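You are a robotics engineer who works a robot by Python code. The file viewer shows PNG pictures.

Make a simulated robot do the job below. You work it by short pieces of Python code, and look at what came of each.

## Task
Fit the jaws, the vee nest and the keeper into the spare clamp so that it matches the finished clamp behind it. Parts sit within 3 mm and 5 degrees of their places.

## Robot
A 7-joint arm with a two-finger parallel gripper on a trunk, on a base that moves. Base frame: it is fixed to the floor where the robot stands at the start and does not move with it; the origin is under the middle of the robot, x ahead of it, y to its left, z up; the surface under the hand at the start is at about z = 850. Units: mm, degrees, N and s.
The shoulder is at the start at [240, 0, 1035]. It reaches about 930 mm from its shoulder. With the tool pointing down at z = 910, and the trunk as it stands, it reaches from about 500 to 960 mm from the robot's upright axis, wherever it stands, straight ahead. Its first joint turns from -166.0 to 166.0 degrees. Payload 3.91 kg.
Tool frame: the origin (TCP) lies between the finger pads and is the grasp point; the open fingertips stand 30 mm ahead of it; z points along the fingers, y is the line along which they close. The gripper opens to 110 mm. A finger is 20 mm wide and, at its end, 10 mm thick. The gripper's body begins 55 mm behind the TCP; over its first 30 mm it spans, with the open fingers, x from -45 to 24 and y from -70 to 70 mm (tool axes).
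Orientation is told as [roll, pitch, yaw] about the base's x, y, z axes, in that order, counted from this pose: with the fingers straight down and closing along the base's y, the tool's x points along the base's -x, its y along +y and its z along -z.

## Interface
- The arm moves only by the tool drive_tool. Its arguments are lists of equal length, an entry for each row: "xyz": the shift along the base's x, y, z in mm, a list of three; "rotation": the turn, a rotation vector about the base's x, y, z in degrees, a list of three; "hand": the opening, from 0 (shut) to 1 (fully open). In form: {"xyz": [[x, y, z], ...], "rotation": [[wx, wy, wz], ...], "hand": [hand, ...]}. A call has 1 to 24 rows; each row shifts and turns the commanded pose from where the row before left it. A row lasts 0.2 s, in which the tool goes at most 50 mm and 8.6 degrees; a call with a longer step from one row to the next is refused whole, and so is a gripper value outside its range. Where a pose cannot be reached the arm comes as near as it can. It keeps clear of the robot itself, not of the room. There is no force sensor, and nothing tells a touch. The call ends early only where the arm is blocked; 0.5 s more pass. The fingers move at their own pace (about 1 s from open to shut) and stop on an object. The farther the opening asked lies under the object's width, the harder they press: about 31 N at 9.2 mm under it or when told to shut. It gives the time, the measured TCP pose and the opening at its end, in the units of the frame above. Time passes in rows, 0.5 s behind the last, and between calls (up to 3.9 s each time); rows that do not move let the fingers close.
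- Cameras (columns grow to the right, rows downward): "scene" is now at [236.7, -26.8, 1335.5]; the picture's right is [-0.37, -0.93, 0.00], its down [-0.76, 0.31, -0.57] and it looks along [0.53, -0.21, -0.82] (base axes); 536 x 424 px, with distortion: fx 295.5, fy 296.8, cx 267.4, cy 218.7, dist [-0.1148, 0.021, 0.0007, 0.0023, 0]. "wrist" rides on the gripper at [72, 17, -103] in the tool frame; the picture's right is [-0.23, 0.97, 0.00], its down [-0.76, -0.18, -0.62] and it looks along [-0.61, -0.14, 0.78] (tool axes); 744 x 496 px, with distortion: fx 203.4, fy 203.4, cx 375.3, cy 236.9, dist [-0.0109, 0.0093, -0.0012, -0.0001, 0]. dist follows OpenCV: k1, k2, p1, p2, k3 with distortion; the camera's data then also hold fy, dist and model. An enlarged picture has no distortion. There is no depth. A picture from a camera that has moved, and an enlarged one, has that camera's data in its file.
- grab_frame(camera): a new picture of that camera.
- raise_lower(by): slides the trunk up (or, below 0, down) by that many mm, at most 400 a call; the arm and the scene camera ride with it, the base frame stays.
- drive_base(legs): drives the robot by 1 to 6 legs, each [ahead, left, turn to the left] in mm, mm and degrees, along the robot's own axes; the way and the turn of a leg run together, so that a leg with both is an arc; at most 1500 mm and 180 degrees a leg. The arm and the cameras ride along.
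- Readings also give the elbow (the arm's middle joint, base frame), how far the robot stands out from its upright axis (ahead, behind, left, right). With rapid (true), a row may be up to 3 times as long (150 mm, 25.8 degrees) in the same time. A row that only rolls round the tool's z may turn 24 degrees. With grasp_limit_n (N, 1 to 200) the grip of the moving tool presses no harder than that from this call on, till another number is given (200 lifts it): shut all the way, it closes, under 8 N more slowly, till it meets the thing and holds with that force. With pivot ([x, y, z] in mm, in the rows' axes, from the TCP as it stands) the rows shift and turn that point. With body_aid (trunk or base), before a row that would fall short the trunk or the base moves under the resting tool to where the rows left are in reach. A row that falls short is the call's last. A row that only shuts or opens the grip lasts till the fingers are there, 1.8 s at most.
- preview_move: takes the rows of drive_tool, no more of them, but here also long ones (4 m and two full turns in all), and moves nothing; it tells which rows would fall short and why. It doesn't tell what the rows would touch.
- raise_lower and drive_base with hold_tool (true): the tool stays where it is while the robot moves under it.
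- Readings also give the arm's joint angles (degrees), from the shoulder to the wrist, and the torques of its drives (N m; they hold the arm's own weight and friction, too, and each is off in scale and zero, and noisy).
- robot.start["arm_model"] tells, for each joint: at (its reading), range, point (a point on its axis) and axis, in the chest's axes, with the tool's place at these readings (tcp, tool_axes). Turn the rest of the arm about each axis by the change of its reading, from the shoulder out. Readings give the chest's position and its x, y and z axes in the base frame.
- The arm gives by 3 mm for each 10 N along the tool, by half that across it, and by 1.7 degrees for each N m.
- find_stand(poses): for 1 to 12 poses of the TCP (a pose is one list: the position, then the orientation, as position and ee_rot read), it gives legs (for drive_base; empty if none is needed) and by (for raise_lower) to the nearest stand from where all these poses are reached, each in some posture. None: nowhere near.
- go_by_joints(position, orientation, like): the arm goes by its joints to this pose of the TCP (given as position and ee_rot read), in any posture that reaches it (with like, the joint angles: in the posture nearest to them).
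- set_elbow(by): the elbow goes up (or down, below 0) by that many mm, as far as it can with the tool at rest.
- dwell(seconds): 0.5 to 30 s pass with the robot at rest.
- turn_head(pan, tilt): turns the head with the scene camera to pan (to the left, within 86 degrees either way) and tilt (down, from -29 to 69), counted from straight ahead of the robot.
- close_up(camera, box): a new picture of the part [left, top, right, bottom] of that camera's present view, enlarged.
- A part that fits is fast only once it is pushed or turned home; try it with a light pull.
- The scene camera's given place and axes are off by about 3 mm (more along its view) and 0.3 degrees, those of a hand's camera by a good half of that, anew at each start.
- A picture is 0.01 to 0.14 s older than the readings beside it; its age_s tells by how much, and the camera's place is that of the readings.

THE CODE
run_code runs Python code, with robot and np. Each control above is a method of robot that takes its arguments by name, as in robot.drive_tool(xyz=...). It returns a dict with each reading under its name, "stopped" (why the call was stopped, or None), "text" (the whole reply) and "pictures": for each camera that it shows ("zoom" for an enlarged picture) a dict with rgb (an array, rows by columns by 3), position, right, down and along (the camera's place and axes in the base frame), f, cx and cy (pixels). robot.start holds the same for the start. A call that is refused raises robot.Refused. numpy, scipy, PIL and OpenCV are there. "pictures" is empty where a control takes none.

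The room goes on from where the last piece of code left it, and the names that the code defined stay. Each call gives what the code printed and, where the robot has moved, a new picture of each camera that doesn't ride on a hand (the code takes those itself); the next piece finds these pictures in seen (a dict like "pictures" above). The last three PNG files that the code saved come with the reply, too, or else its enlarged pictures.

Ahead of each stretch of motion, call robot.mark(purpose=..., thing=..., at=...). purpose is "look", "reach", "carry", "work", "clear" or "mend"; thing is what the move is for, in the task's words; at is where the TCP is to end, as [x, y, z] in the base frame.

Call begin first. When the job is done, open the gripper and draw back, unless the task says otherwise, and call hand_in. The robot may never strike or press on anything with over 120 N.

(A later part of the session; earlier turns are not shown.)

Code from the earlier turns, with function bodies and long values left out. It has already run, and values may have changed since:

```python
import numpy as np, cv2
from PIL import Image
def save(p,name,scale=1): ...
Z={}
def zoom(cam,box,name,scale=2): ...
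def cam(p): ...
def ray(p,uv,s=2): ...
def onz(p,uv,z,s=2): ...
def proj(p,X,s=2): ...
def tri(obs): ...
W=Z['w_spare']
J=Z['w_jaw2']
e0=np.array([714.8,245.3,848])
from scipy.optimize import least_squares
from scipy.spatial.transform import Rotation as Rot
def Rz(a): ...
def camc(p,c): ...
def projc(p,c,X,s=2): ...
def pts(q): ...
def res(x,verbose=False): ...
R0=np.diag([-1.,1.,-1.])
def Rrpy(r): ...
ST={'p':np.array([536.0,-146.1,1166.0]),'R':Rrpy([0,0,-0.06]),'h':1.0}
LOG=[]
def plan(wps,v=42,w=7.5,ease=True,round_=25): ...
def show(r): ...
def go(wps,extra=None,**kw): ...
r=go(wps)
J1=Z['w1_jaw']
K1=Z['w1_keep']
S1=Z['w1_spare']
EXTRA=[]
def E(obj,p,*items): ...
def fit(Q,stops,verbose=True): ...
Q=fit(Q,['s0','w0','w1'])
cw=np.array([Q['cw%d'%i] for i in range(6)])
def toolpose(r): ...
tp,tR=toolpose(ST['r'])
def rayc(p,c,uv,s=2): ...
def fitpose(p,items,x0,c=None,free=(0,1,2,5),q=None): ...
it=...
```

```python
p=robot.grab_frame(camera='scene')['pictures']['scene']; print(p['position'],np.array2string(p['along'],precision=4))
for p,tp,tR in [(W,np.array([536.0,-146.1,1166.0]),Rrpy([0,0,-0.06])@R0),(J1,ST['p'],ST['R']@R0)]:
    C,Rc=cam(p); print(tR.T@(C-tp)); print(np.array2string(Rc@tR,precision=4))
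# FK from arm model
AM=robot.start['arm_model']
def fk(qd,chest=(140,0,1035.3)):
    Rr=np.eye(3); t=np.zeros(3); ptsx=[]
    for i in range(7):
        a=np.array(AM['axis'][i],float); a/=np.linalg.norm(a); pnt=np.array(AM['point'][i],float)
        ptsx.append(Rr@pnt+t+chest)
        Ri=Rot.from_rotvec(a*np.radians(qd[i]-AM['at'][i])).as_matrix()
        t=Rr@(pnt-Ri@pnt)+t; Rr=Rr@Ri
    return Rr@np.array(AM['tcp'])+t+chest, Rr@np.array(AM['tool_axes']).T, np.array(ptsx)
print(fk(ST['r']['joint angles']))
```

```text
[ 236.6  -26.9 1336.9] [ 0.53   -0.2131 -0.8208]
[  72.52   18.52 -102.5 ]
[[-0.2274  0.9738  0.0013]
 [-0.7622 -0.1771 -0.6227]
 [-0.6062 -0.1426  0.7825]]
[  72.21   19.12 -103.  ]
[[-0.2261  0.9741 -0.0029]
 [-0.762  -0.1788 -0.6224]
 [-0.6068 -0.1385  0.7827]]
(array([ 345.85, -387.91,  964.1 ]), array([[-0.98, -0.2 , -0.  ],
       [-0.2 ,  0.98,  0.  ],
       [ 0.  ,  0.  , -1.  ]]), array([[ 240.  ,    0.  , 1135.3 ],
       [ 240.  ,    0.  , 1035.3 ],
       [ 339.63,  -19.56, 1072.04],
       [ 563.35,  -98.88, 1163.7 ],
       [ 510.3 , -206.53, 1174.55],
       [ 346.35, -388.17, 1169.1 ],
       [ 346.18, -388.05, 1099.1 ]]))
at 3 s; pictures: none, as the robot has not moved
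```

```python
a_,b_=np.radians(13),np.radians(38.5)
RM=np.array([[-np.sin(a_),np.cos(a_),0],[-np.cos(b_)*np.cos(a_),-np.cos(b_)*np.sin(a_),-np.sin(b_)],[-np.sin(b_)*np.cos(a_),-np.sin(b_)*np.sin(a_),np.cos(b_)]])
PM=np.array([72.3,16.7,-103.2])
def tool_cam(p):
    C,Rc=camc(p,cw); tR=Rc.T@RM; return C-tR@PM,tR
def rpy(R): return Rot.from_matrix(R).as_euler('xyz',degrees=True)
tp,tR=tool_cam(J1); print(tp,rpy(tR@R0))
for uv in [(1369,636),(227,882)]:
    C,d=rayc(J1,cw,uv); C=tR.T@(C-tp); d=tR.T@d; print(C+d*(30-C[2])/d[2])
want=np.array([348.25,-389.6,848.8+54])+Rz(11.6)@[-4,0,0]
tg=ST['p']+want-tp; print(tg)
def hold(h,n=1,**kw):
    r=robot.drive_tool(xyz=[[0,0,0]]*n,rotation=[[0,0,0]]*n,hand=[h]*n,**kw); ST['h']=h; ST['r']=r; show(r); return r
def go2(wps,then=None,extra=None,**kw):
    rows,end=plan(wps,**kw)
    if then is not None:
        rows['xyz'].append([0,0,0]); rows['rotation'].append([0,0,0]); rows['hand'].append(then); end=(end[0],end[1],then)
    assert len(rows['hand'])<=24,len(rows['hand'])
    r=robot.drive_tool(**rows,**(extra or {}))
    ST['p'],ST['R'],ST['h']=end; ST['r']=r; LOG.append((end,{k:v for k,v in r.items() if k!='pictures'}))
    show(r); print('cmd',ST['p'],rpy(ST['R']))
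    if r['stopped'] or 'short' in r['text']: print(r['text'])
    return r
r=go2([(tg+[0,0,35],None,None),(tg,None,None)],then=0.0,v=20)
p=zoom('wrist',[300,150,460,257],'w2_jaw',2); print(tool_cam(p)[0],rpy(tool_cam(p)[1]@R0))
```

```text
[ 345.55 -386.29  965.81] [ 0.15  0.05 11.49]
[ 8.33 35.16 30.  ]
[  8.07 -34.89  30.  ]
[ 344.86 -392.92  901.99]
{'stopped': None, 't': 4.9, 'position': [344.7, -391.5, 901.4], 'ee_rot': [0.1, 0.0, 11.5], 'width': 39.6, 'joint angles': [12.7, 106.1, 87.5, 121.7, 74.9, 83.6, 34.6], 'joint torques': [0.22, 16.82, -10.23, -1.83, -0.04, 0.15, -0.03], 'elbow': [568.3, -107.9, 1138.8], 'chest position': [138.4, -0.5, 1037.2]}
cmd [ 344.86 -392.92  901.99] [ 0.   0.  11.6]
w2_jaw {'position': array([ 270.2, -390.6, 1005.2]), 'right': array([ 0.03,  1.  , -0.  ]), 'down': array([ 0.78, -0.02,  0.62]), 'along': array([ 0.62, -0.02, -0.78]), 'f': 944.0, 'cx': 349.8, 'cy': 405.0, 'age_s': 0.081} (500, 744, 3)
[ 344.07 -392.78  902.89] [-0.06  0.19 11.42]
at 5 s; pictures: scene, w2_jaw.png
```

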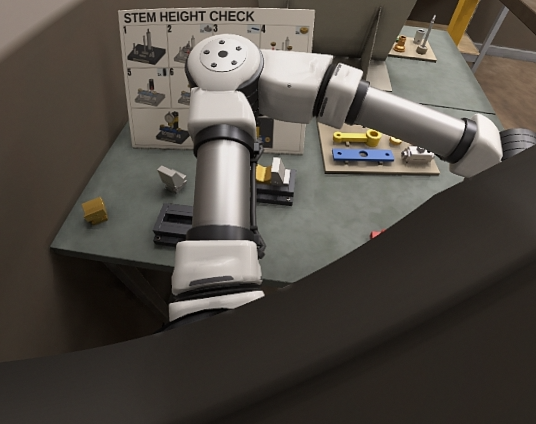

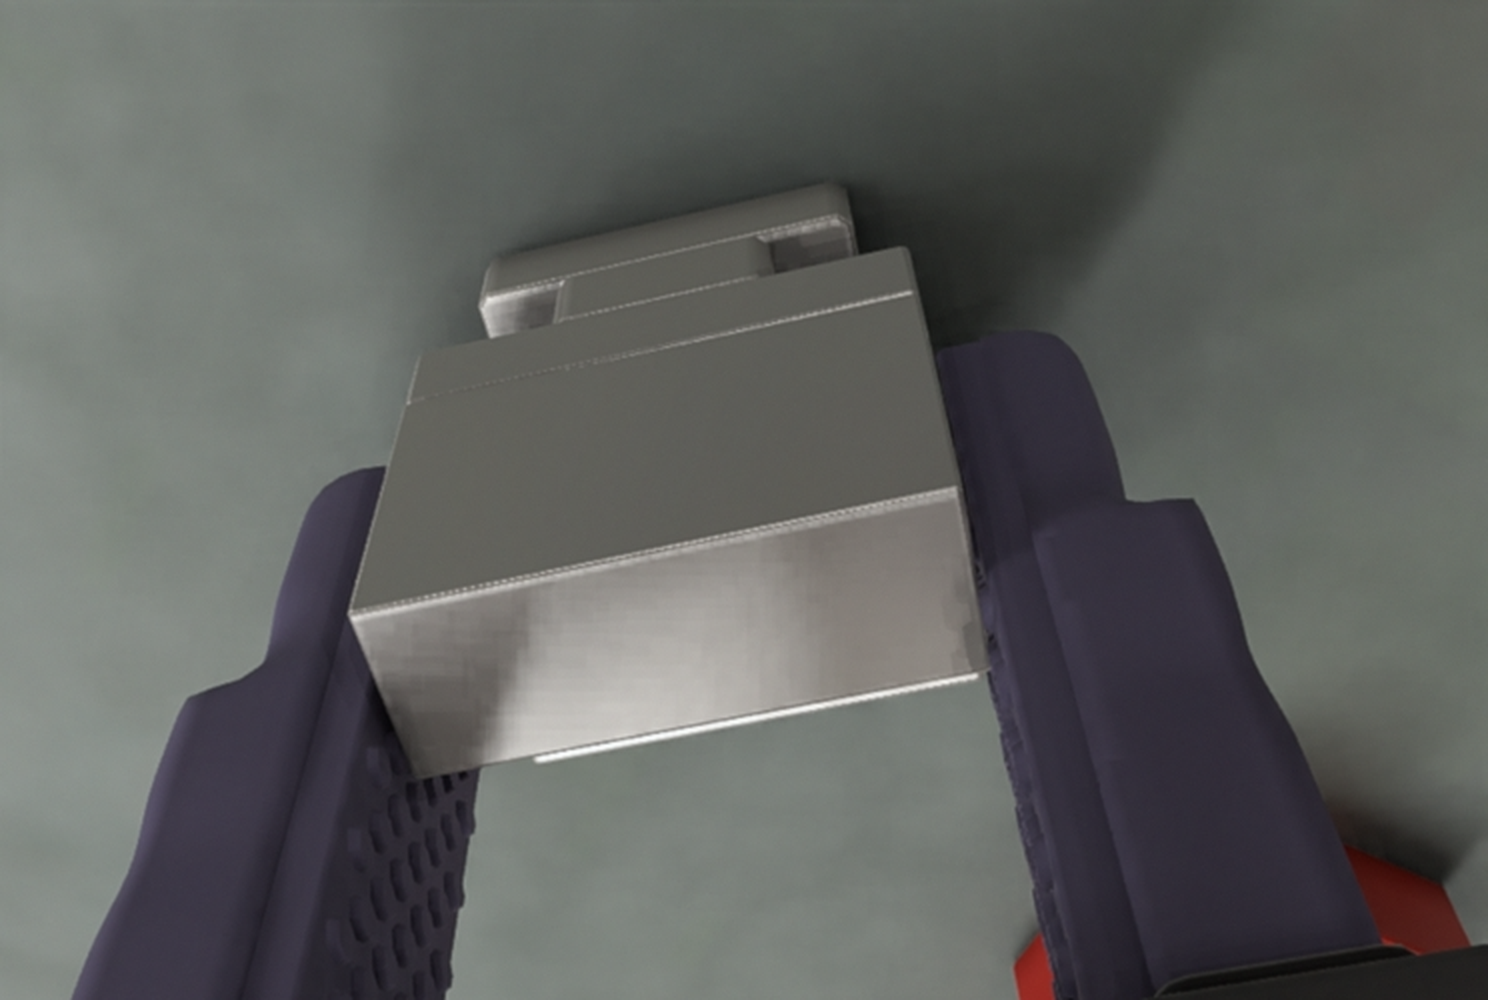

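```python
def inhand(p):
    """picture re-expressed in the hand frame H (TCP origin, z up, equal to base axes at zero orientation)"""
    q=dict(p); Rc=RM@R0; q['position']=R0@PM; q['right'],q['down'],q['along']=Rc; return q
z6=np.zeros(6)
J2=Z['w2_jaw']
it2=[('-hl,-hw,hj',(348,612)),('-hl,hw,hj',(959,487)),('-hl+jt,hw,hj',(988,670)),('-hl+jt,-hw,hj',(415,780)),('hl,hw,h2',(979,678)),('hl,-hw,h2',(536,763)),
  ('-hl,-hw,h1',(420,352)),('-hl,hw,h1',(908,246)),('-hl,-hw,h2',(406,402)),('-hl,hw,h2',(917,291)),('-fl,fw,0',(846,179)),('-fl,-fw,0',(490,258)),('-fl,fw,fh',(848,214)),('-fl,-fw,fh',(477,297))]
xh=fitpose(inhand(J2),it2,[4,0,-54,0,0,0],c=z6,free=range(6))
xh=fitpose(inhand(J2),it2,[4,0,-54,0,0,0],c=z6)
x1=fitpose(inhand(J1),it,[4,0,-117,0,0,0],c=z6,free=range(6))
x1=fitpose(inhand(J1),it,[4,0,-117,0,0,0],c=z6)
print('cmd-based jaw place, stop1',LOG[0][0][0]+Rz(11.6)@x1[:3],'stop2',ST['p']+Rz(11.6)@xh[:3])
```

```text
pose [  3.72  -0.02 -54.04   0.19  -0.     0.08] rms 0.77
pose [  3.73  -0.15 -54.07   0.     0.     0.01] rms 0.83
pose [   2.05   -4.   -117.04    0.08    0.07    0.14] rms 0.67
pose [   2.08   -4.04 -116.98    0.      0.      0.12] rms 0.7
cmd-based jaw place, stop1 [ 348.93 -392.35  848.02] stop2 [ 348.55 -392.31  847.93]
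at 5 s; pictures: none, as the robot has not moved
```

```python
CL=np.array([569.0,-30.3,848.0]); CA=60.14
def clamp(u,v,z): return CL+Rz(CA)@np.array([u,v,z],float)
uw=-53.85
part=clamp(uw,0,28.9+11); tg=part-Rz(CA)@xh[:3]; print(tg)
p0=ST['p'].copy()
wps=[(p0+[0,0,45],None,None),(p0+[10,14,68],Rz(15),None),([tg[0]-14,tg[1]-24,972],Rz(CA-2),None),(tg+[0,0,14],Rz(CA),None),(tg,None,None)]
rows,_=plan(wps,v=[25,35,42,30,20]); print(len(rows['hand']),robot.preview_move(**rows)['text'])
end=clamp(55.1,0,13.1)-Rz(CA)@xh[:3]
robot.mark(purpose='carry',thing='first jaw',at=[float(a) for a in end])
r=go2(wps,v=[25,35,42,30,20])
p=robot.grab_frame(camera='wrist')['pictures']['wrist']; save(p,'b.png',2)
p=zoom('wrist',[290,100,470,220],'w3',2)
```

```text
[540.2  -80.16 941.97]
14 every row is in reach
{'stopped': None, 't': 8.1, 'position': [539.3, -79.6, 941.3], 'ee_rot': [0.3, -0.1, 60.1], 'width': 39.6, 'joint angles': [-54.9, 97.2, 72.5, 137.1, 72.1, 96.6, 35.4], 'joint torques': [0.66, 14.78, -9.36, -2.65, -0.07, 0.12, -0.01], 'elbow': [471.6, 272.2, 1094.6], 'chest position': [138.8, -0.2, 1039.1]}
cmd [540.2  -80.16 941.97] [ 0.    0.   60.14]
w3 {'position': array([ 489.5, -132.6, 1043.7]), 'right': array([-0.73,  0.68,  0.  ]), 'down': array([0.53, 0.57, 0.62]), 'along': array([ 0.42,  0.46, -0.78]), 'f': 839.4, 'cx': 352.4, 'cy': 567.5, 'age_s': 0.079} (500, 744, 3)
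at 8 s; pictures: scene, b.png, w3.png
```

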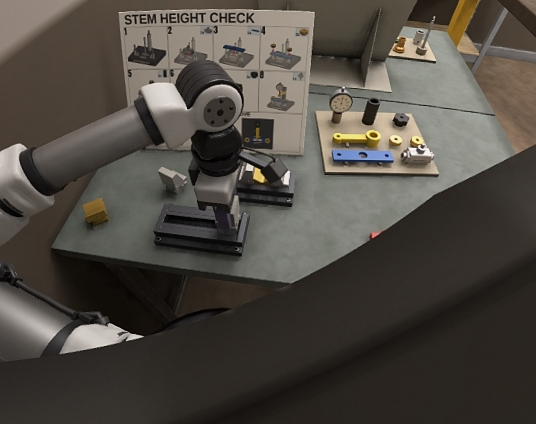

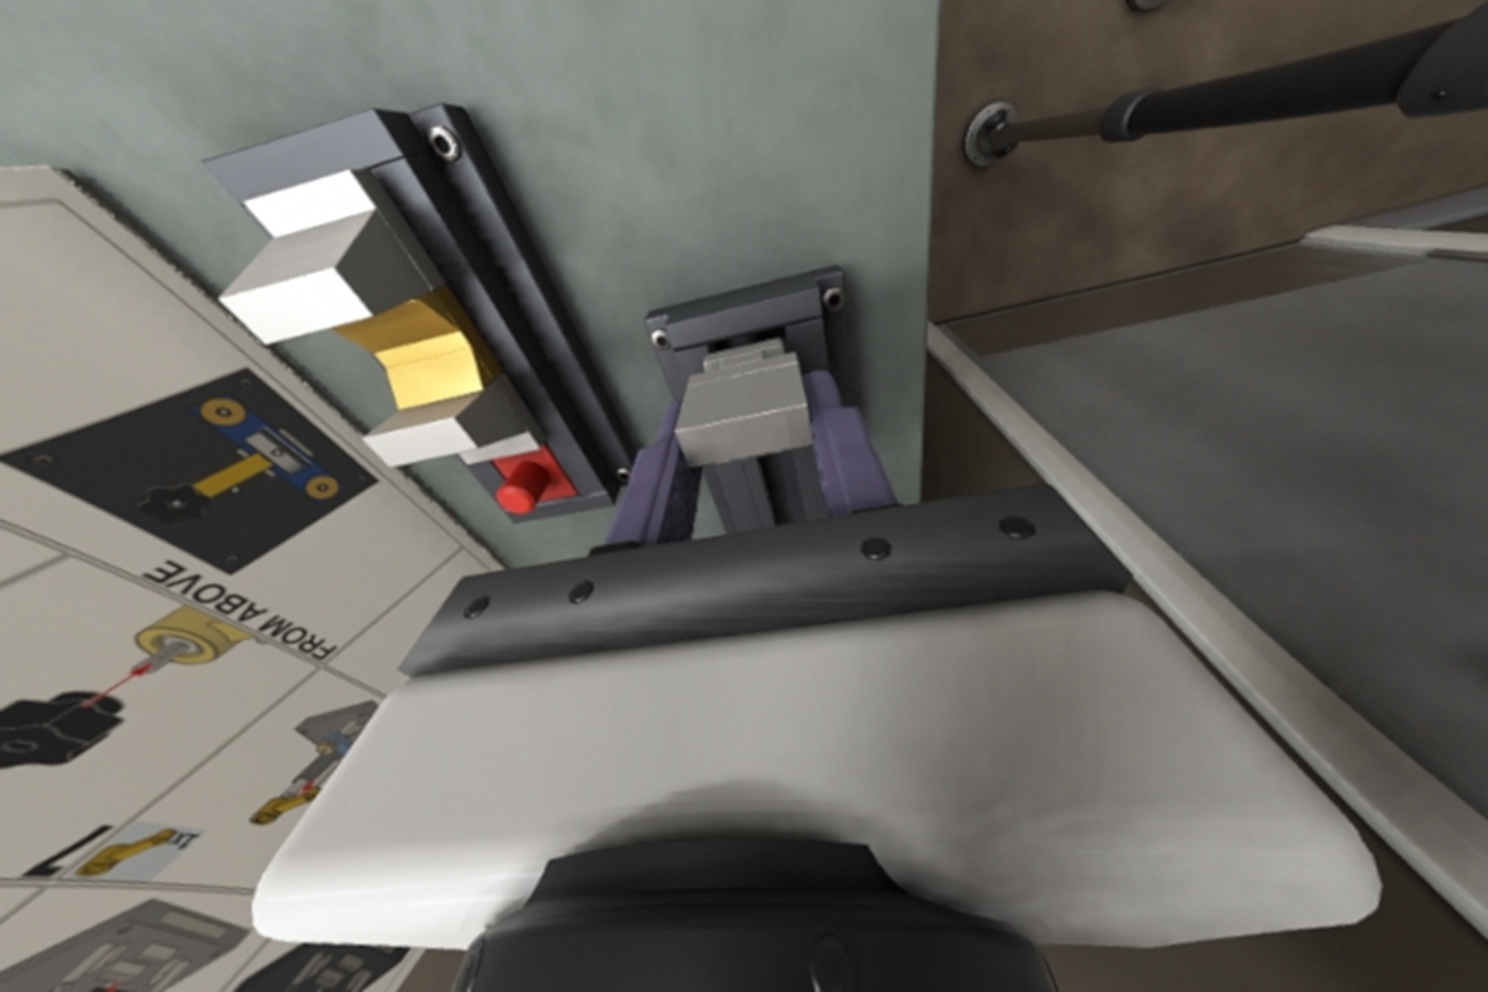

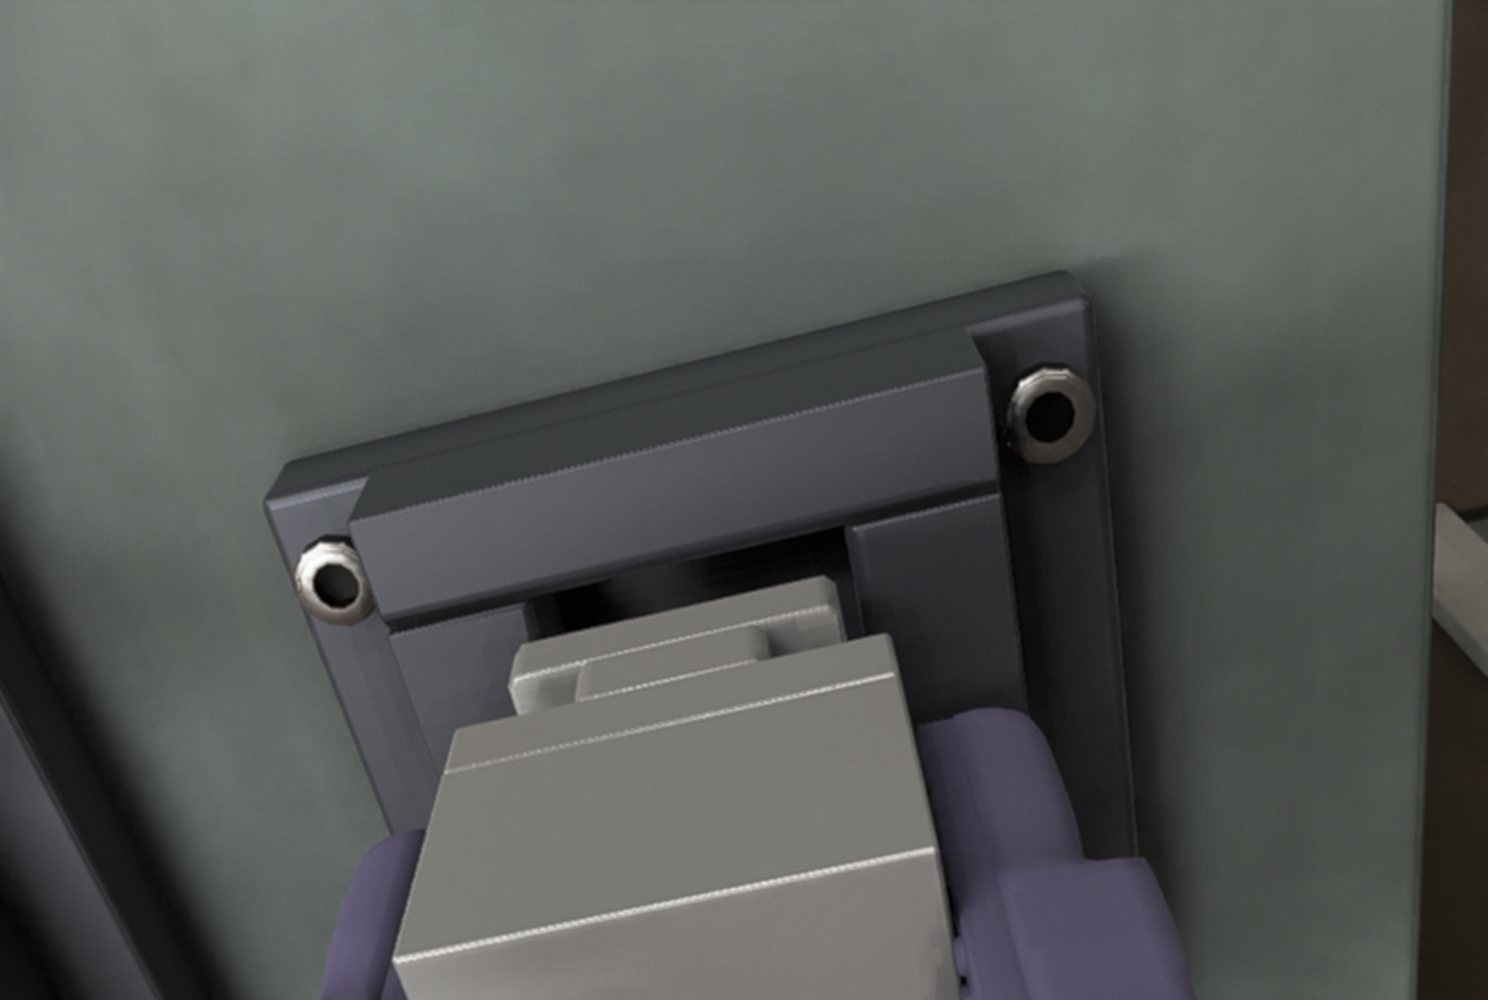

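```python
print(ST['r']['text'])
W3=Z['w3']
itc=[('-L,Wd,zt',(983,369)),('-L,-Wd,zt',(349,520)),('-L,Wd,zb',(967,327)),('-L,-Wd,zb',(370,475)),('-su,sv,zs',(1049,416)),('-su,-sv,zs',(336,585)),
     ('-L-1,Wb,0',(1069,268)),('-L-1,-Wb,0',(287,462)),('-L-1,Wb,zb',(1088,297)),('-L-1,-Wb,zb',(263,501))]
xc=fitpose(inhand(W3),itc,[57,0,-94,0,0,0],c=z6,free=range(6))
xc=fitpose(inhand(W3),itc,[57,0,-94,0,0,0],c=z6)
def onzc(p,uv,z,c=z6):
    C,d=rayc(p,c,uv); return C+d*(z-C[2])/d[2]
for uv in [(845,527),(853,530),(524,603),(532,600),(386,620),(391,633),(998,483),(999,494),(861,612),(531,640)]:
    X=onzc(inhand(W3),uv,xc[2]+Q['zt']); print(uv,Rz(-xc[5])@(X-xc[:3]))
it3=[('-hl,-hw,hj',(394,960)),('-hl,hw,hj',(935,849)),('-hl,-hw,h1',(456,729)),('-hl,hw,h1',(890,632)),('-hl,-hw,h2',(443,772)),('-hl,hw,h2',(897,674)),('-fl,fw,0',(833,573)),('-fl,-fw,0',(518,644)),('-fl,fw,fh',(836,604)),('-fl,-fw,fh',(506,680))]
xh3=fitpose(inhand(W3),it3,xh,c=z6,free=range(6))
print('part in clamp frame',Rz(-xc[5])@(xh3[:3]-xc[:3]))
zoom('scene',[150,175,270,270],'s3',2)
zoom('scene',[0,40,320,293],'s3b',2)
zoom('wrist',[320,190,444,273],'w3b',2)
```

```text
t: 8.1
position: [539.3, -79.6, 941.3]
ee_rot: [0.3, -0.1, 60.1]
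width: 39.6
joint angles: [-54.9, 97.2, 72.5, 137.1, 72.1, 96.6, 35.4]
joint torques: [0.66, 14.78, -9.36, -2.65, -0.07, 0.12, -0.01]
elbow: [471.6, 272.2, 1094.6]
joints allow a turn about the tool's z of: [140.0, -220.0]
trunk travel left (down, up): [-550.0, 132.0]
robot x, y, heading: [-3.4, 0.4, 0.0]
stands out: [601.0, 340.0, 340.0, 340.0]
chest position: [138.8, -0.2, 1039.1]
chest axes: [[1.0, 0.0, -0.0001], [0.0, 1.0, 0.0], [0.0001, 0.0, 1.0]]
head pan, tilt: [-21.9, 55.2]
pose [ 60.15   1.33 -90.6    0.2   -2.18   0.04] rms 1.69
pose [ 59.51   1.44 -93.88   0.     0.     0.14] rms 2.2
(845, 527) [-73.57  16.25  28.9 ]
(853, 530) [-73.1   16.98  28.9 ]
(524, 603) [-73.44 -17.06  28.9 ]
(532, 600) [-73.56 -16.17  28.9 ]
(386, 620) [-74.96 -31.41  28.9 ]
(391, 633) [-73.53 -31.38  28.9 ]
(998, 483) [-74.38  31.58  28.9 ]
(999, 494) [-73.3   31.54  28.9 ]
(861, 612) [-64.68  16.32  28.9 ]
(531, 640) [-69.52 -17.5   28.9 ]
pose [  3.75  -0.07 -54.32   0.09   0.16   0.21] rms 0.69
part in clamp frame [-55.76  -1.38  39.56]
s3 {'position': array([ 236.8,  -26.8, 1340.3]), 'right': array([-0.37, -0.93,  0.  ]), 'down': array([-0.76,  0.31, -0.57]), 'along': array([ 0.53, -0.21, -0.82]), 'f': 1286.0, 'cx': 524.1, 'cy': 193.7, 'age_s': 0.084} (421, 536, 3)
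s3b {'position': array([ 236.8,  -26.8, 1340.3]), 'right': array([-0.37, -0.93,  0.  ]), 'down': array([-0.76,  0.31, -0.57]), 'along': array([ 0.53, -0.21, -0.82]), 'f': 431.3, 'cx': 454.5, 'cy': 300.7, 'age_s': 0.084} (421, 536, 3)
w3b {'position': array([ 489.5, -132.6, 1043.7]), 'right': array([-0.73,  0.68,  0.  ]), 'down': array([0.53, 0.57, 0.62]), 'along': array([ 0.42,  0.46, -0.78]), 'f': 1217.7, 'cx': 331.7, 'cy': 282.0, 'age_s': 0.079} (500, 744, 3)
at 8 s; pictures: s3.png, s3b.png, w3b.png
```

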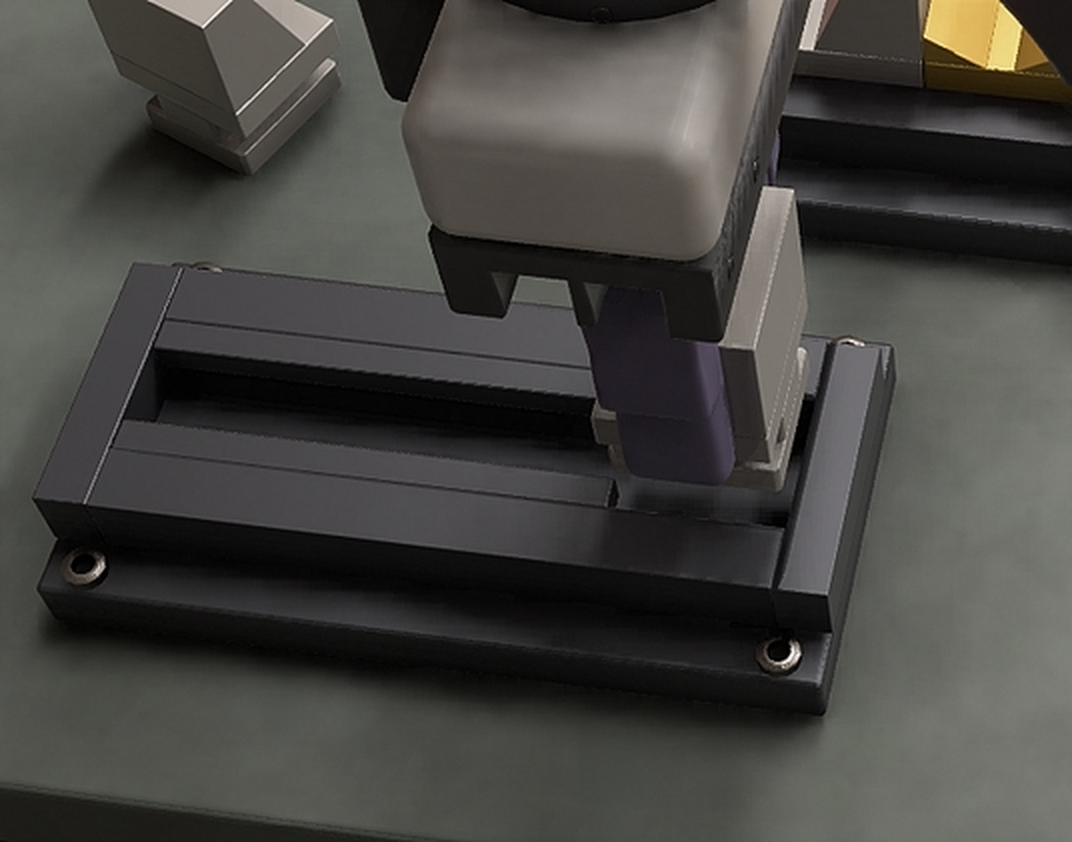

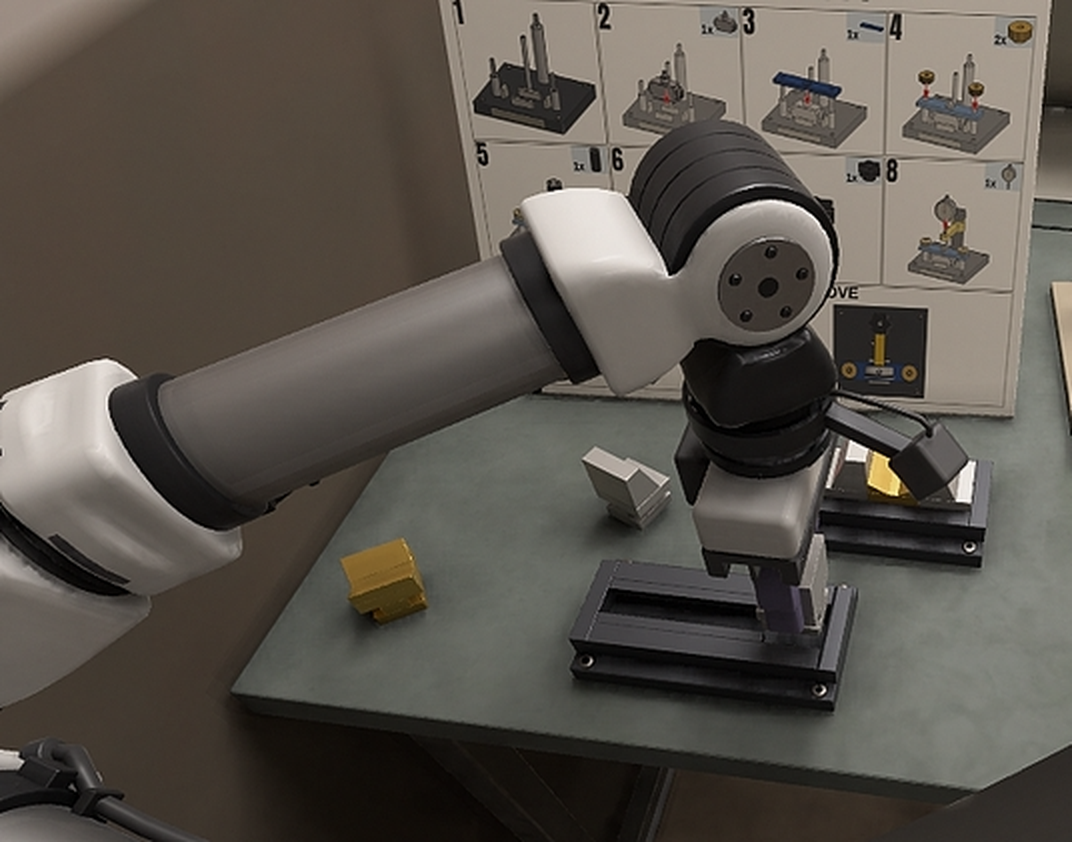

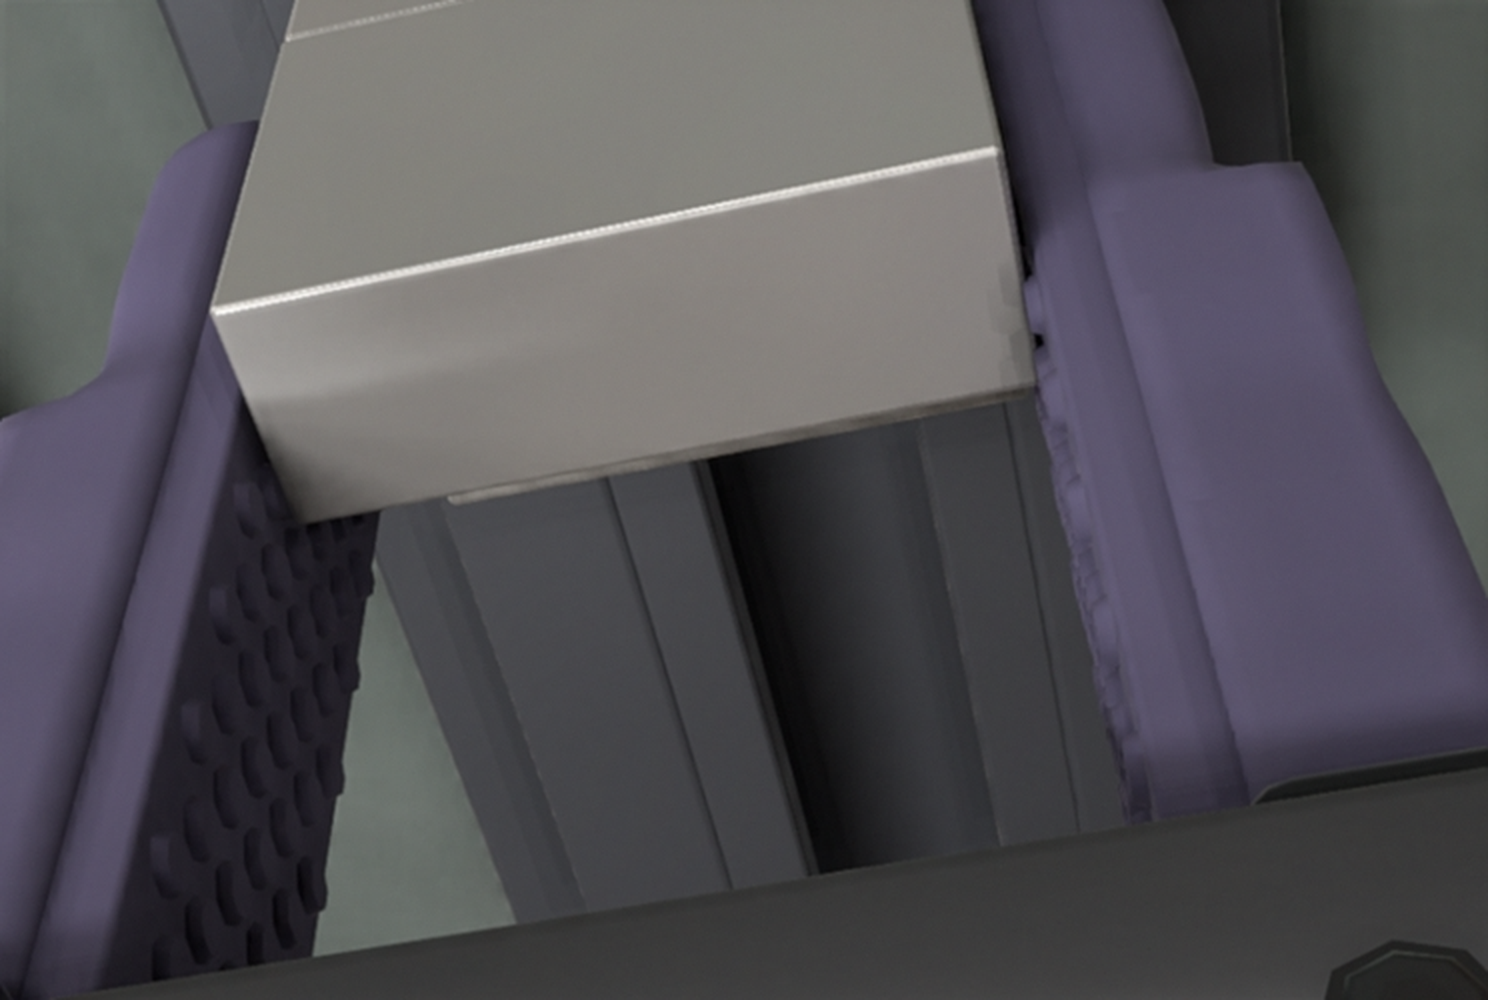

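```python
def crop(p,box,name,k=4,g=0.7):
    im=np.clip((p['rgb']/255.)**g*255,0,255).astype(np.uint8)
    im=Image.fromarray(im).crop(box); im.resize((im.width*k,im.height*k),Image.BICUBIC).save(name)
p=zoom('scene',[180,185,269,255],'s3c',2); crop(p,(180,100,440,421),'s3c.png',4)
p=zoom('wrist',[312,120,436,203],'w3c',2); crop(p,(0,0,744,500),'w3c.png',2,0.6)
```

```text
s3c {'position': array([ 236.8,  -26.8, 1340.3]), 'right': array([-0.37, -0.93,  0.  ]), 'down': array([-0.76,  0.31, -0.57]), 'along': array([ 0.53, -0.21, -0.82]), 'f': 1757.1, 'cx': 526.6, 'cy': 202.7, 'age_s': 0.084} (421, 536, 3)
w3c {'position': array([ 489.5, -132.6, 1043.7]), 'right': array([-0.73,  0.68,  0.  ]), 'down': array([0.53, 0.57, 0.62]), 'along': array([ 0.42,  0.46, -0.78]), 'f': 1217.7, 'cx': 379.7, 'cy': 701.8, 'age_s': 0.079} (500, 744, 3)
at 8 s; pictures: s3c.png, w3c.png
```

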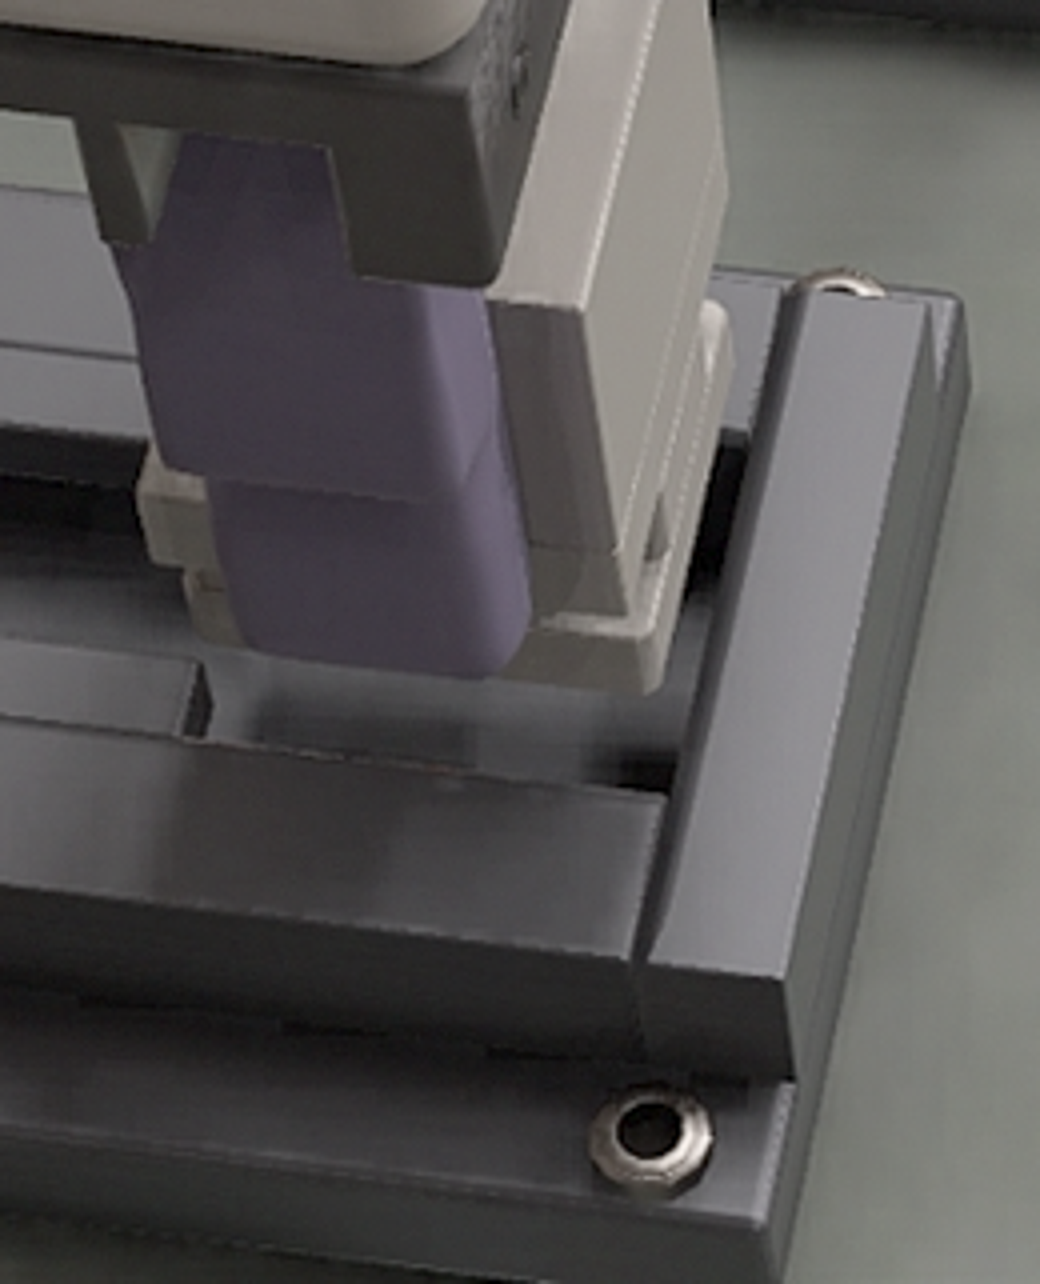

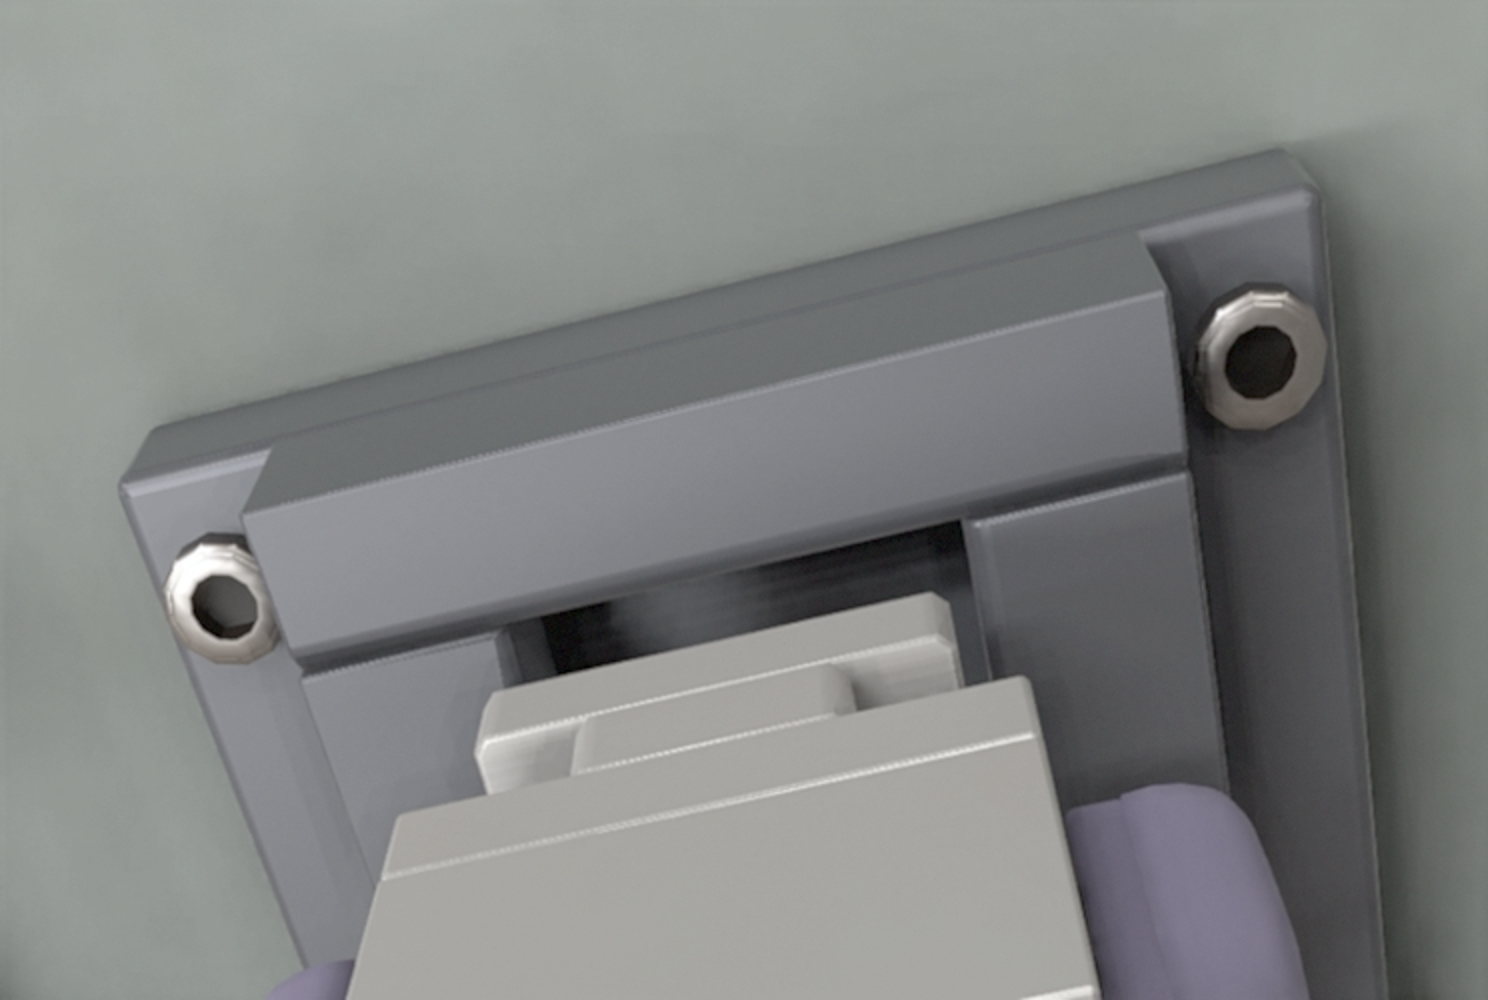

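```python
for k,p in Z.items():
    if 'cam' not in p:
        p['cam']='s' if p['position'][2]>1300 else 'w'; p['stop']=int(k[1]) if k[1].isdigit() else 0
# the plate is flush with the end bar
EXTRA=[e for e in EXTRA if not (e[2] is S1 and e[3] in [(410,117),(463,168)])]
E('s',S1,('-L,Wb,0',(410,117)),('-L,Wb,zb',(463,168)))
def c4(uv,o=(180,100),k=4): return ((uv[0]+.5)*2/k-.5+2*o[0],(uv[1]+.5)*2/k-.5+2*o[1])
S3c=Z['s3c'];S3=Z['s3'];W3c=Z['w3c'];W3b=Z['w3b']
E('s',S3c,*[(e,c4(uv)) for e,uv in [('-L,Wd,zt',(784,979)),('-L,-Wd,zt',(927,305)),('-L,Wd,zb',(795,1081)),('-su,sv,zs',(651,1131)),('ul,b,zt',(193,660)),('ul2,b,zl',(213,706))]])
E('s',S3,('L,Wd,zt',(33,498)),('L,-Wd,zt',(132,263)),('su,sv,zs',(84,566)),('e,b,zt',(123,420)),('e,-b,zt',(155,348)))
E('s',W3c,('-L,Wd,zt',(1166,291)),('-L,-Wd,zt',(243,515)),('-L,Wd,zb',(1138,232)),('-L,-Wd,zb',(272,450)),('-su,sv,zs',(1260,362)),('-su,-sv,zs',(225,605)),('-L,Wb,0',(1286,147)),('-L,-Wb,0',(155,427)),('-L,Wb,zb',(1320,189)),('-L,-Wb,zb',(118,486)))
E('s',W3b,('u1,-b,zt',(693,463)),('u2,-b,zt',(806,876)),('u3,b,zt',(922,420)),('u4,b,zt',(1004,845)),('u5,-a,zt',(608,478)),('u6,-a,zt',(733,889)),('u7,a,zt',(1005,405)),('u8,a,zt',(1079,833)))
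def H_(items): return [(e+'+hz',uv) for e,uv in items]
E('h',S3c,*H_([(e,c4(uv)) for e,uv in [('-hl,hw,hj',(584,309)),('-hl,hw,h2',(619,549)),('-hl,hw,h1',(629,617)),('hl,hw,h1',(153,562)),('hl,hw,h2',(137,483)),('-fl,fw,0',(657,696)),('fl,fw,0',(200,641)),('-fl,fw,fh',(647,637)),('fl,fw,fh',(183,585))]]))
E('h',S3,*H_([('-hl,-hw,hj',(794,189)),('-hl+jt,-hw,hj',(764,186))]))
E('h',W3c,*H_([('-hl,hw,h1',(1029,674)),('-hl,-hw,h1',(397,816)),('-hl,hw,h2',(1039,735)),('-hl,-hw,h2',(380,879)),('-fl,fw,0',(946,589)),('-fl,-fw,0',(488,693)),('-fl,fw,fh',(952,633)),('-fl,-fw,fh',(472,745))]))
E('h',W3b,*H_([('-hl,hw,hj',(999,148)),('-hl,-hw,hj',(210,311)),('-hl+jt,hw,hj',(1034,385)),('-hl+jt,-hw,hj',(304,525)),('hl,-hw,h2',(449,505))]))
Q.update(hx=542,hy=-77,ha=60.2,hz=40,ul2=-36,u1=0,u2=40,u3=0,u4=40,u5=0,u6=40,u7=0,u8=40)
Q=fit(Q,['s0','w0','w1','s3','w3'])
print('held in clamp frame',Rz(-Q['sa'])@np.array([Q['hx']-Q['sx'],Q['hy']-Q['sy'],Q['hz']]),Q['ha']-Q['sa'])
```

```text
(1279, 542) [ -4.65 -10.07]
(785, 589) [ 6.02 -0.16]
(354, 462) [ 5.14 -0.68]
(398, 215) [-5.47 -0.41]
(410, 117) [-5.01 -0.4 ]
(272, 450) [ 5.91 -6.34]
(428.25, 441.25) [1.31 5.69]
(764, 186) [-38.64  -3.79]
0.6776939151429843
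t0=848.84(1.63), sx=567.61(1.07), sy=-28.11(0.95), sa=60.14(0.10), fx=636.83(1.19), fy=-161.80(0.95), fa=-119.72(0.11), L=85.02(0.26), Wd=31.57(0.11), zt=29.10(0.20), e=72.88(0.27), a=17.09(0.11), b=9.82(0.08), ul=-34.82(0.21), su=75.34(0.24), sv=38.89(0.14), zs=16.03(0.24), Wb=44.18(0.16), zb=13.47(0.26), ax=702.18(1.40), ay=-2.31(1.09), aa=-52.63(0.29), bx=347.22(0.98), by=-389.83(1.04), ba=11.57(0.14), vx=681.46(1.42), vy=168.66(1.38), va=5.43(0.24), hl=17.74(0.06), hw=19.65(0.07), fw=15.74(0.07), fh=8.00(0.19), h1=16.86(0.18), h2=25.62(0.19), hj=55.40(0.23), jt=13.70(0.08), jb=25.50(0.15), hv=34.25(0.21), vb=3.25(0.13), fl=17.59(0.09), f1=55.12(0.22), f2=18.89(0.16), f3=-17.28(0.15), fz=13.81(0.25), kx=412.62(0.96), ky=-333.53(0.97), ka=62.15(0.27), kl=17.97(0.13), kw=15.55(0.10), kh=15.34(0.29), cs0=1.03(1.12), cw0=-0.08(0.79), cs1=3.66(1.21), cw1=0.02(0.90), cs2=1.39(1.53), cw2=-2.39(1.26), cs3=0.04(0.10), cw3=-0.10(0.07), cs4=-0.20(0.10), cw4=0.06(0.07), cs5=0.06(0.10), cw5=0.05(0.08), nw=8.80(0.13), kt=37.13(0.38), zl=22.20(0.31), ns0_0=-0.06(0.65), ns0_1=0.29(0.67), ns0_2=0.19(0.67), ns0_3=-0.01(0.07), ns0_4=-0.02(0.07), ns0_5=0.03(0.06), nw0_0=0.60(0.66), nw0_1=0.01(0.65), nw0_2=-0.32(0.58), nw0_3=-0.05(0.07), nw0_4=-0.04(0.06), nw0_5=-0.03(0.05), nw1_0=0.09(0.68), nw1_1=0.12(0.64), nw1_2=0.13(0.55), nw1_3=0.03(0.06), nw1_4=0.04(0.06), nw1_5=-0.06(0.05), hx=541.35(1.01), hy=-76.82(0.89), ha=60.24(0.15), hz=39.24(0.35), ul2=-35.23(0.36), u1=-11.84(0.28), u2=39.42(0.44), u3=-11.87(0.27), u4=39.56(0.43), u5=-11.94(0.28), u6=39.57(0.44), u7=-11.80(0.27), u8=39.58(0.43), ns3_0=0.23(0.66), ns3_1=0.30(0.67), ns3_2=-0.09(0.68), ns3_3=0.01(0.07), ns3_4=-0.02(0.07), ns3_5=-0.02(0.07), nw3_0=-0.73(0.67), nw3_1=-0.11(0.59), nw3_2=-0.34(0.62), nw3_3=-0.03(0.07), nw3_4=0.03(0.07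), nw3_5=0.11(0.06)
held in clamp frame [-55.32  -1.47  39.24] 0.09366914639110746
at 8 s; pictures: none, as the robot has not moved
```

```python
lim=np.array(AM['range'])
def jac(q,chest):
    p,R,pp=fk(q,chest); Jm=np.zeros((6,7))
    for i in range(7):
        qq=np.array(q,float); qq[i]+=0.01; p2,R2,_=fk(qq,chest)
        Jm[:3,i]=(p2-p)/0.01; Jm[3:,i]=np.degrees(Rot.from_matrix(R2@R.T).as_rotvec())/0.01*5
    return Jm,p,R,pp
def track(q,path,chest=(140,0,1039),Wt=None):
    q=np.array(q,float); out=[]
    Wi=np.diag(np.ones(7) if Wt is None else Wt)
    for tp,tR in path:
        for it_ in range(6):
            Jm,p,R,pp=jac(q,chest); e=np.r_[tp-p,np.degrees(Rot.from_matrix(tR@R0@R.T).as_rotvec())*5]
            q+=Wi@Jm.T@np.linalg.solve(Jm@Wi@Jm.T+1e-6*np.eye(6),e)
        out.append(q.copy())
    return out
def seg(a,Ra,b,Rb,N=20):
    rv=Rot.from_matrix(Rb@Ra.T).as_rotvec()
    return [(np.array(a)+(np.array(b)-np.array(a))*k/N,Rot.from_rotvec(rv*k/N).as_matrix()@Ra) for k in range(1,N+1)]
nw_=np.array([0.498,0.867,0]); 
def wall(X): return (e0+5*nw_-X)@nw_
q=track(robot.start['joint angles'],seg([536,-146,1166],Rz(0),[361,-369,1010],Rz(11.6))+seg([361,-369,1010],Rz(11.6),[346,-389,965],Rz(11.6),4))[-1]; print(q, LOG[0][1]['joint angles'])
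q=track(LOG[1][1]['joint angles'],seg([345,-393,902],Rz(11.6),[355,-379,970],Rz(15),5)+seg([355,-379,970],Rz(15),[526,-104,972],Rz(58))+seg([526,-104,972],Rz(58),[540,-80,942],Rz(60),4))[-1]; print(q, LOG[2][1]['joint angles'])
qn=np.array(ST['r']['joint angles'])
pe=ST['p']+Rz(60.14)@[110,0,-26]
o=track(qn,seg(ST['p'],Rz(60),ST['p']+[0,0,-26],Rz(60),3)+seg(ST['p']+[0,0,-26],Rz(60),pe,Rz(60),6))
for q in o: X=fk(q,(140,0,1039))[2]; print(q,X[3],wall(X[3]).round())
def family(q,tp,tR,chest=(140,0,1039),N=40,step=3):
    q=track(q,[(tp,tR)],chest)[-1]; out=[]
    for sgn in (1,-1):
        qq=q.copy(); prev=None
        for k in range(N):
            Jm,_,_,_=jac(qq,chest); nv=np.linalg.svd(Jm)[2][-1]
            if prev is None: nv=nv*np.sign(nv[1])*sgn
            elif nv@prev<0: nv=-nv
            prev=nv; qq=track(qq+nv*step,[(tp,tR)],chest)[-1]
            if (qq<lim[:,0]).any() or (qq>lim[:,1]).any(): break
            out.append((sgn*(k+1),qq.copy()))
    return [a[1] for a in sorted(out,key=lambda a:a[0])]
print()
for q in family(o[-1],pe,Rz(60),N=12,step=8): X=fk(q,(140,0,1039))[2]; print(q,X[3],wall(X[3]).round())
```

```text
[  9.56 125.04  88.41 119.45  58.01  74.78  43.27] [11.1, 109.9, 79.8, 119.4, 67.6, 88.7, 36.3]
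[-55.25  98.51  72.65 137.14  71.44  95.29  35.94] [-54.9, 97.2, 72.5, 137.1, 72.1, 96.6, 35.4]
[-54.87  96.66  73.53 137.59  73.28  95.99  35.43] [ 472.79  271.96 1090.67] 102.0
[-54.93  96.09  74.88 138.04  74.63  95.42  35.35] [ 473.    272.56 1086.36] 102.0
[-54.99  95.53  76.26 138.45  76.01  94.85  35.27] [ 473.19  273.11 1082.06] 101.0
[-57.59  94.89  76.28 137.56  76.52  95.55  38.78] [ 460.83  283.78 1078.05] 98.0
[-60.    94.3   76.33 136.49  77.06  96.2   42.28] [ 448.9   293.14 1074.3 ] 96.0
[-62.22  93.75  76.41 135.27  77.63  96.81  45.76] [ 437.57  301.29 1070.83] 95.0
[-64.24  93.26  76.52 133.88  78.23  97.38  49.21] [ 426.94  308.3  1067.67] 94.0
[-66.06  92.82  76.66 132.34  78.85  97.89  52.61] [ 417.13  314.29 1064.82] 93.0
[-67.69  92.43  76.81 130.66  79.47  98.36  55.97] [ 408.2   319.35 1062.29] 93.0

[-63.2   77.68  69.29 130.66  86.03 113.65  53.96] [429.26 301.38 974.42] 99.0
[-64.92  82.5   71.94 130.66  83.86 108.56  54.44] [ 422.31  310.29 1002.87] 94.0
[-66.41  87.42  74.43 130.66  81.69 103.46  55.11] [ 415.26  316.32 1032.28] 93.0
[-68.78  97.49  79.09 130.66  77.2   93.3   57.02] [ 401.22  319.32 1092.53] 97.0
[-69.67 102.58  81.31 130.66  74.85  88.28  58.27] [ 394.41  316.21 1122.6 ] 103.0
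[-70.37 107.68  83.49 130.66  72.37  83.34  59.73] [ 387.85  310.1  1152.14] 112.0
[-70.89 112.77  85.67 130.66  69.76  78.51  61.41] [ 381.62  301.1  1180.78] 123.0
[-71.2  117.82  87.85 130.66  66.98  73.81  63.33] [ 375.8   289.43 1208.15] 136.0
[-71.31 122.79  90.09 130.66  64.    69.28  65.5 ] [ 370.46  275.34 1233.91] 150.0
at 8 s; pictures: none, as the robot has not moved
```

```python
r=robot.set_elbow(by=120); ST['r']=r; print(r['text']); print('elbow to wall',wall(np.array(r['elbow'])))
p=zoom('scene',[180,185,269,255],'s4c',2); crop(p,(180,100,440,421),'s4c.png',4)
p=zoom('wrist',[312,120,436,203],'w4c',2); crop(p,(0,0,744,500),'w4c.png',2,0.6)
```

```text
t: 9.2
position: [538.9, -79.5, 941.3]
ee_rot: [0.3, -0.2, 60.1]
width: 39.6
joint angles: [-60.2, 116.9, 78.7, 137.1, 63.5, 78.0, 43.1]
joint torques: [0.1, 12.05, -8.75, -4.03, -0.11, 0.14, 0.0]
elbow: [430.3, 258.3, 1205.1]
trunk travel left (down, up): [-555.0, 128.0]
robot x, y, heading: [-3.4, 0.4, 0.0]
stands out: [601.0, 340.0, 340.0, 340.0]
chest position: [139.6, -0.7, 1038.4]
chest axes: [[1.0, 0.0, 0.0002], [0.0, 1.0, 0.0002], [-0.0002, -0.0002, 1.0]]
head pan, tilt: [-21.9, 55.2]
elbow to wall 135.40846499999998
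s4c {'position': array([ 236.5,  -27. , 1339.1]), 'right': array([-0.37, -0.93, -0.  ]), 'down': array([-0.76,  0.31, -0.57]), 'along': array([ 0.53, -0.21, -0.82]), 'f': 1757.1, 'cx': 526.6, 'cy': 202.7, 'age_s': 0.073} (421, 536, 3)
w4c {'position': array([ 489. , -132.6, 1043.7]), 'right': array([-0.73,  0.68,  0.  ]), 'down': array([0.53, 0.57, 0.62]), 'along': array([ 0.42,  0.46, -0.78]), 'f': 1217.7, 'cx': 379.7, 'cy': 701.8, 'age_s': 0.068} (500, 744, 3)
at 9 s; pictures: scene, s4c.png, w4c.png
```

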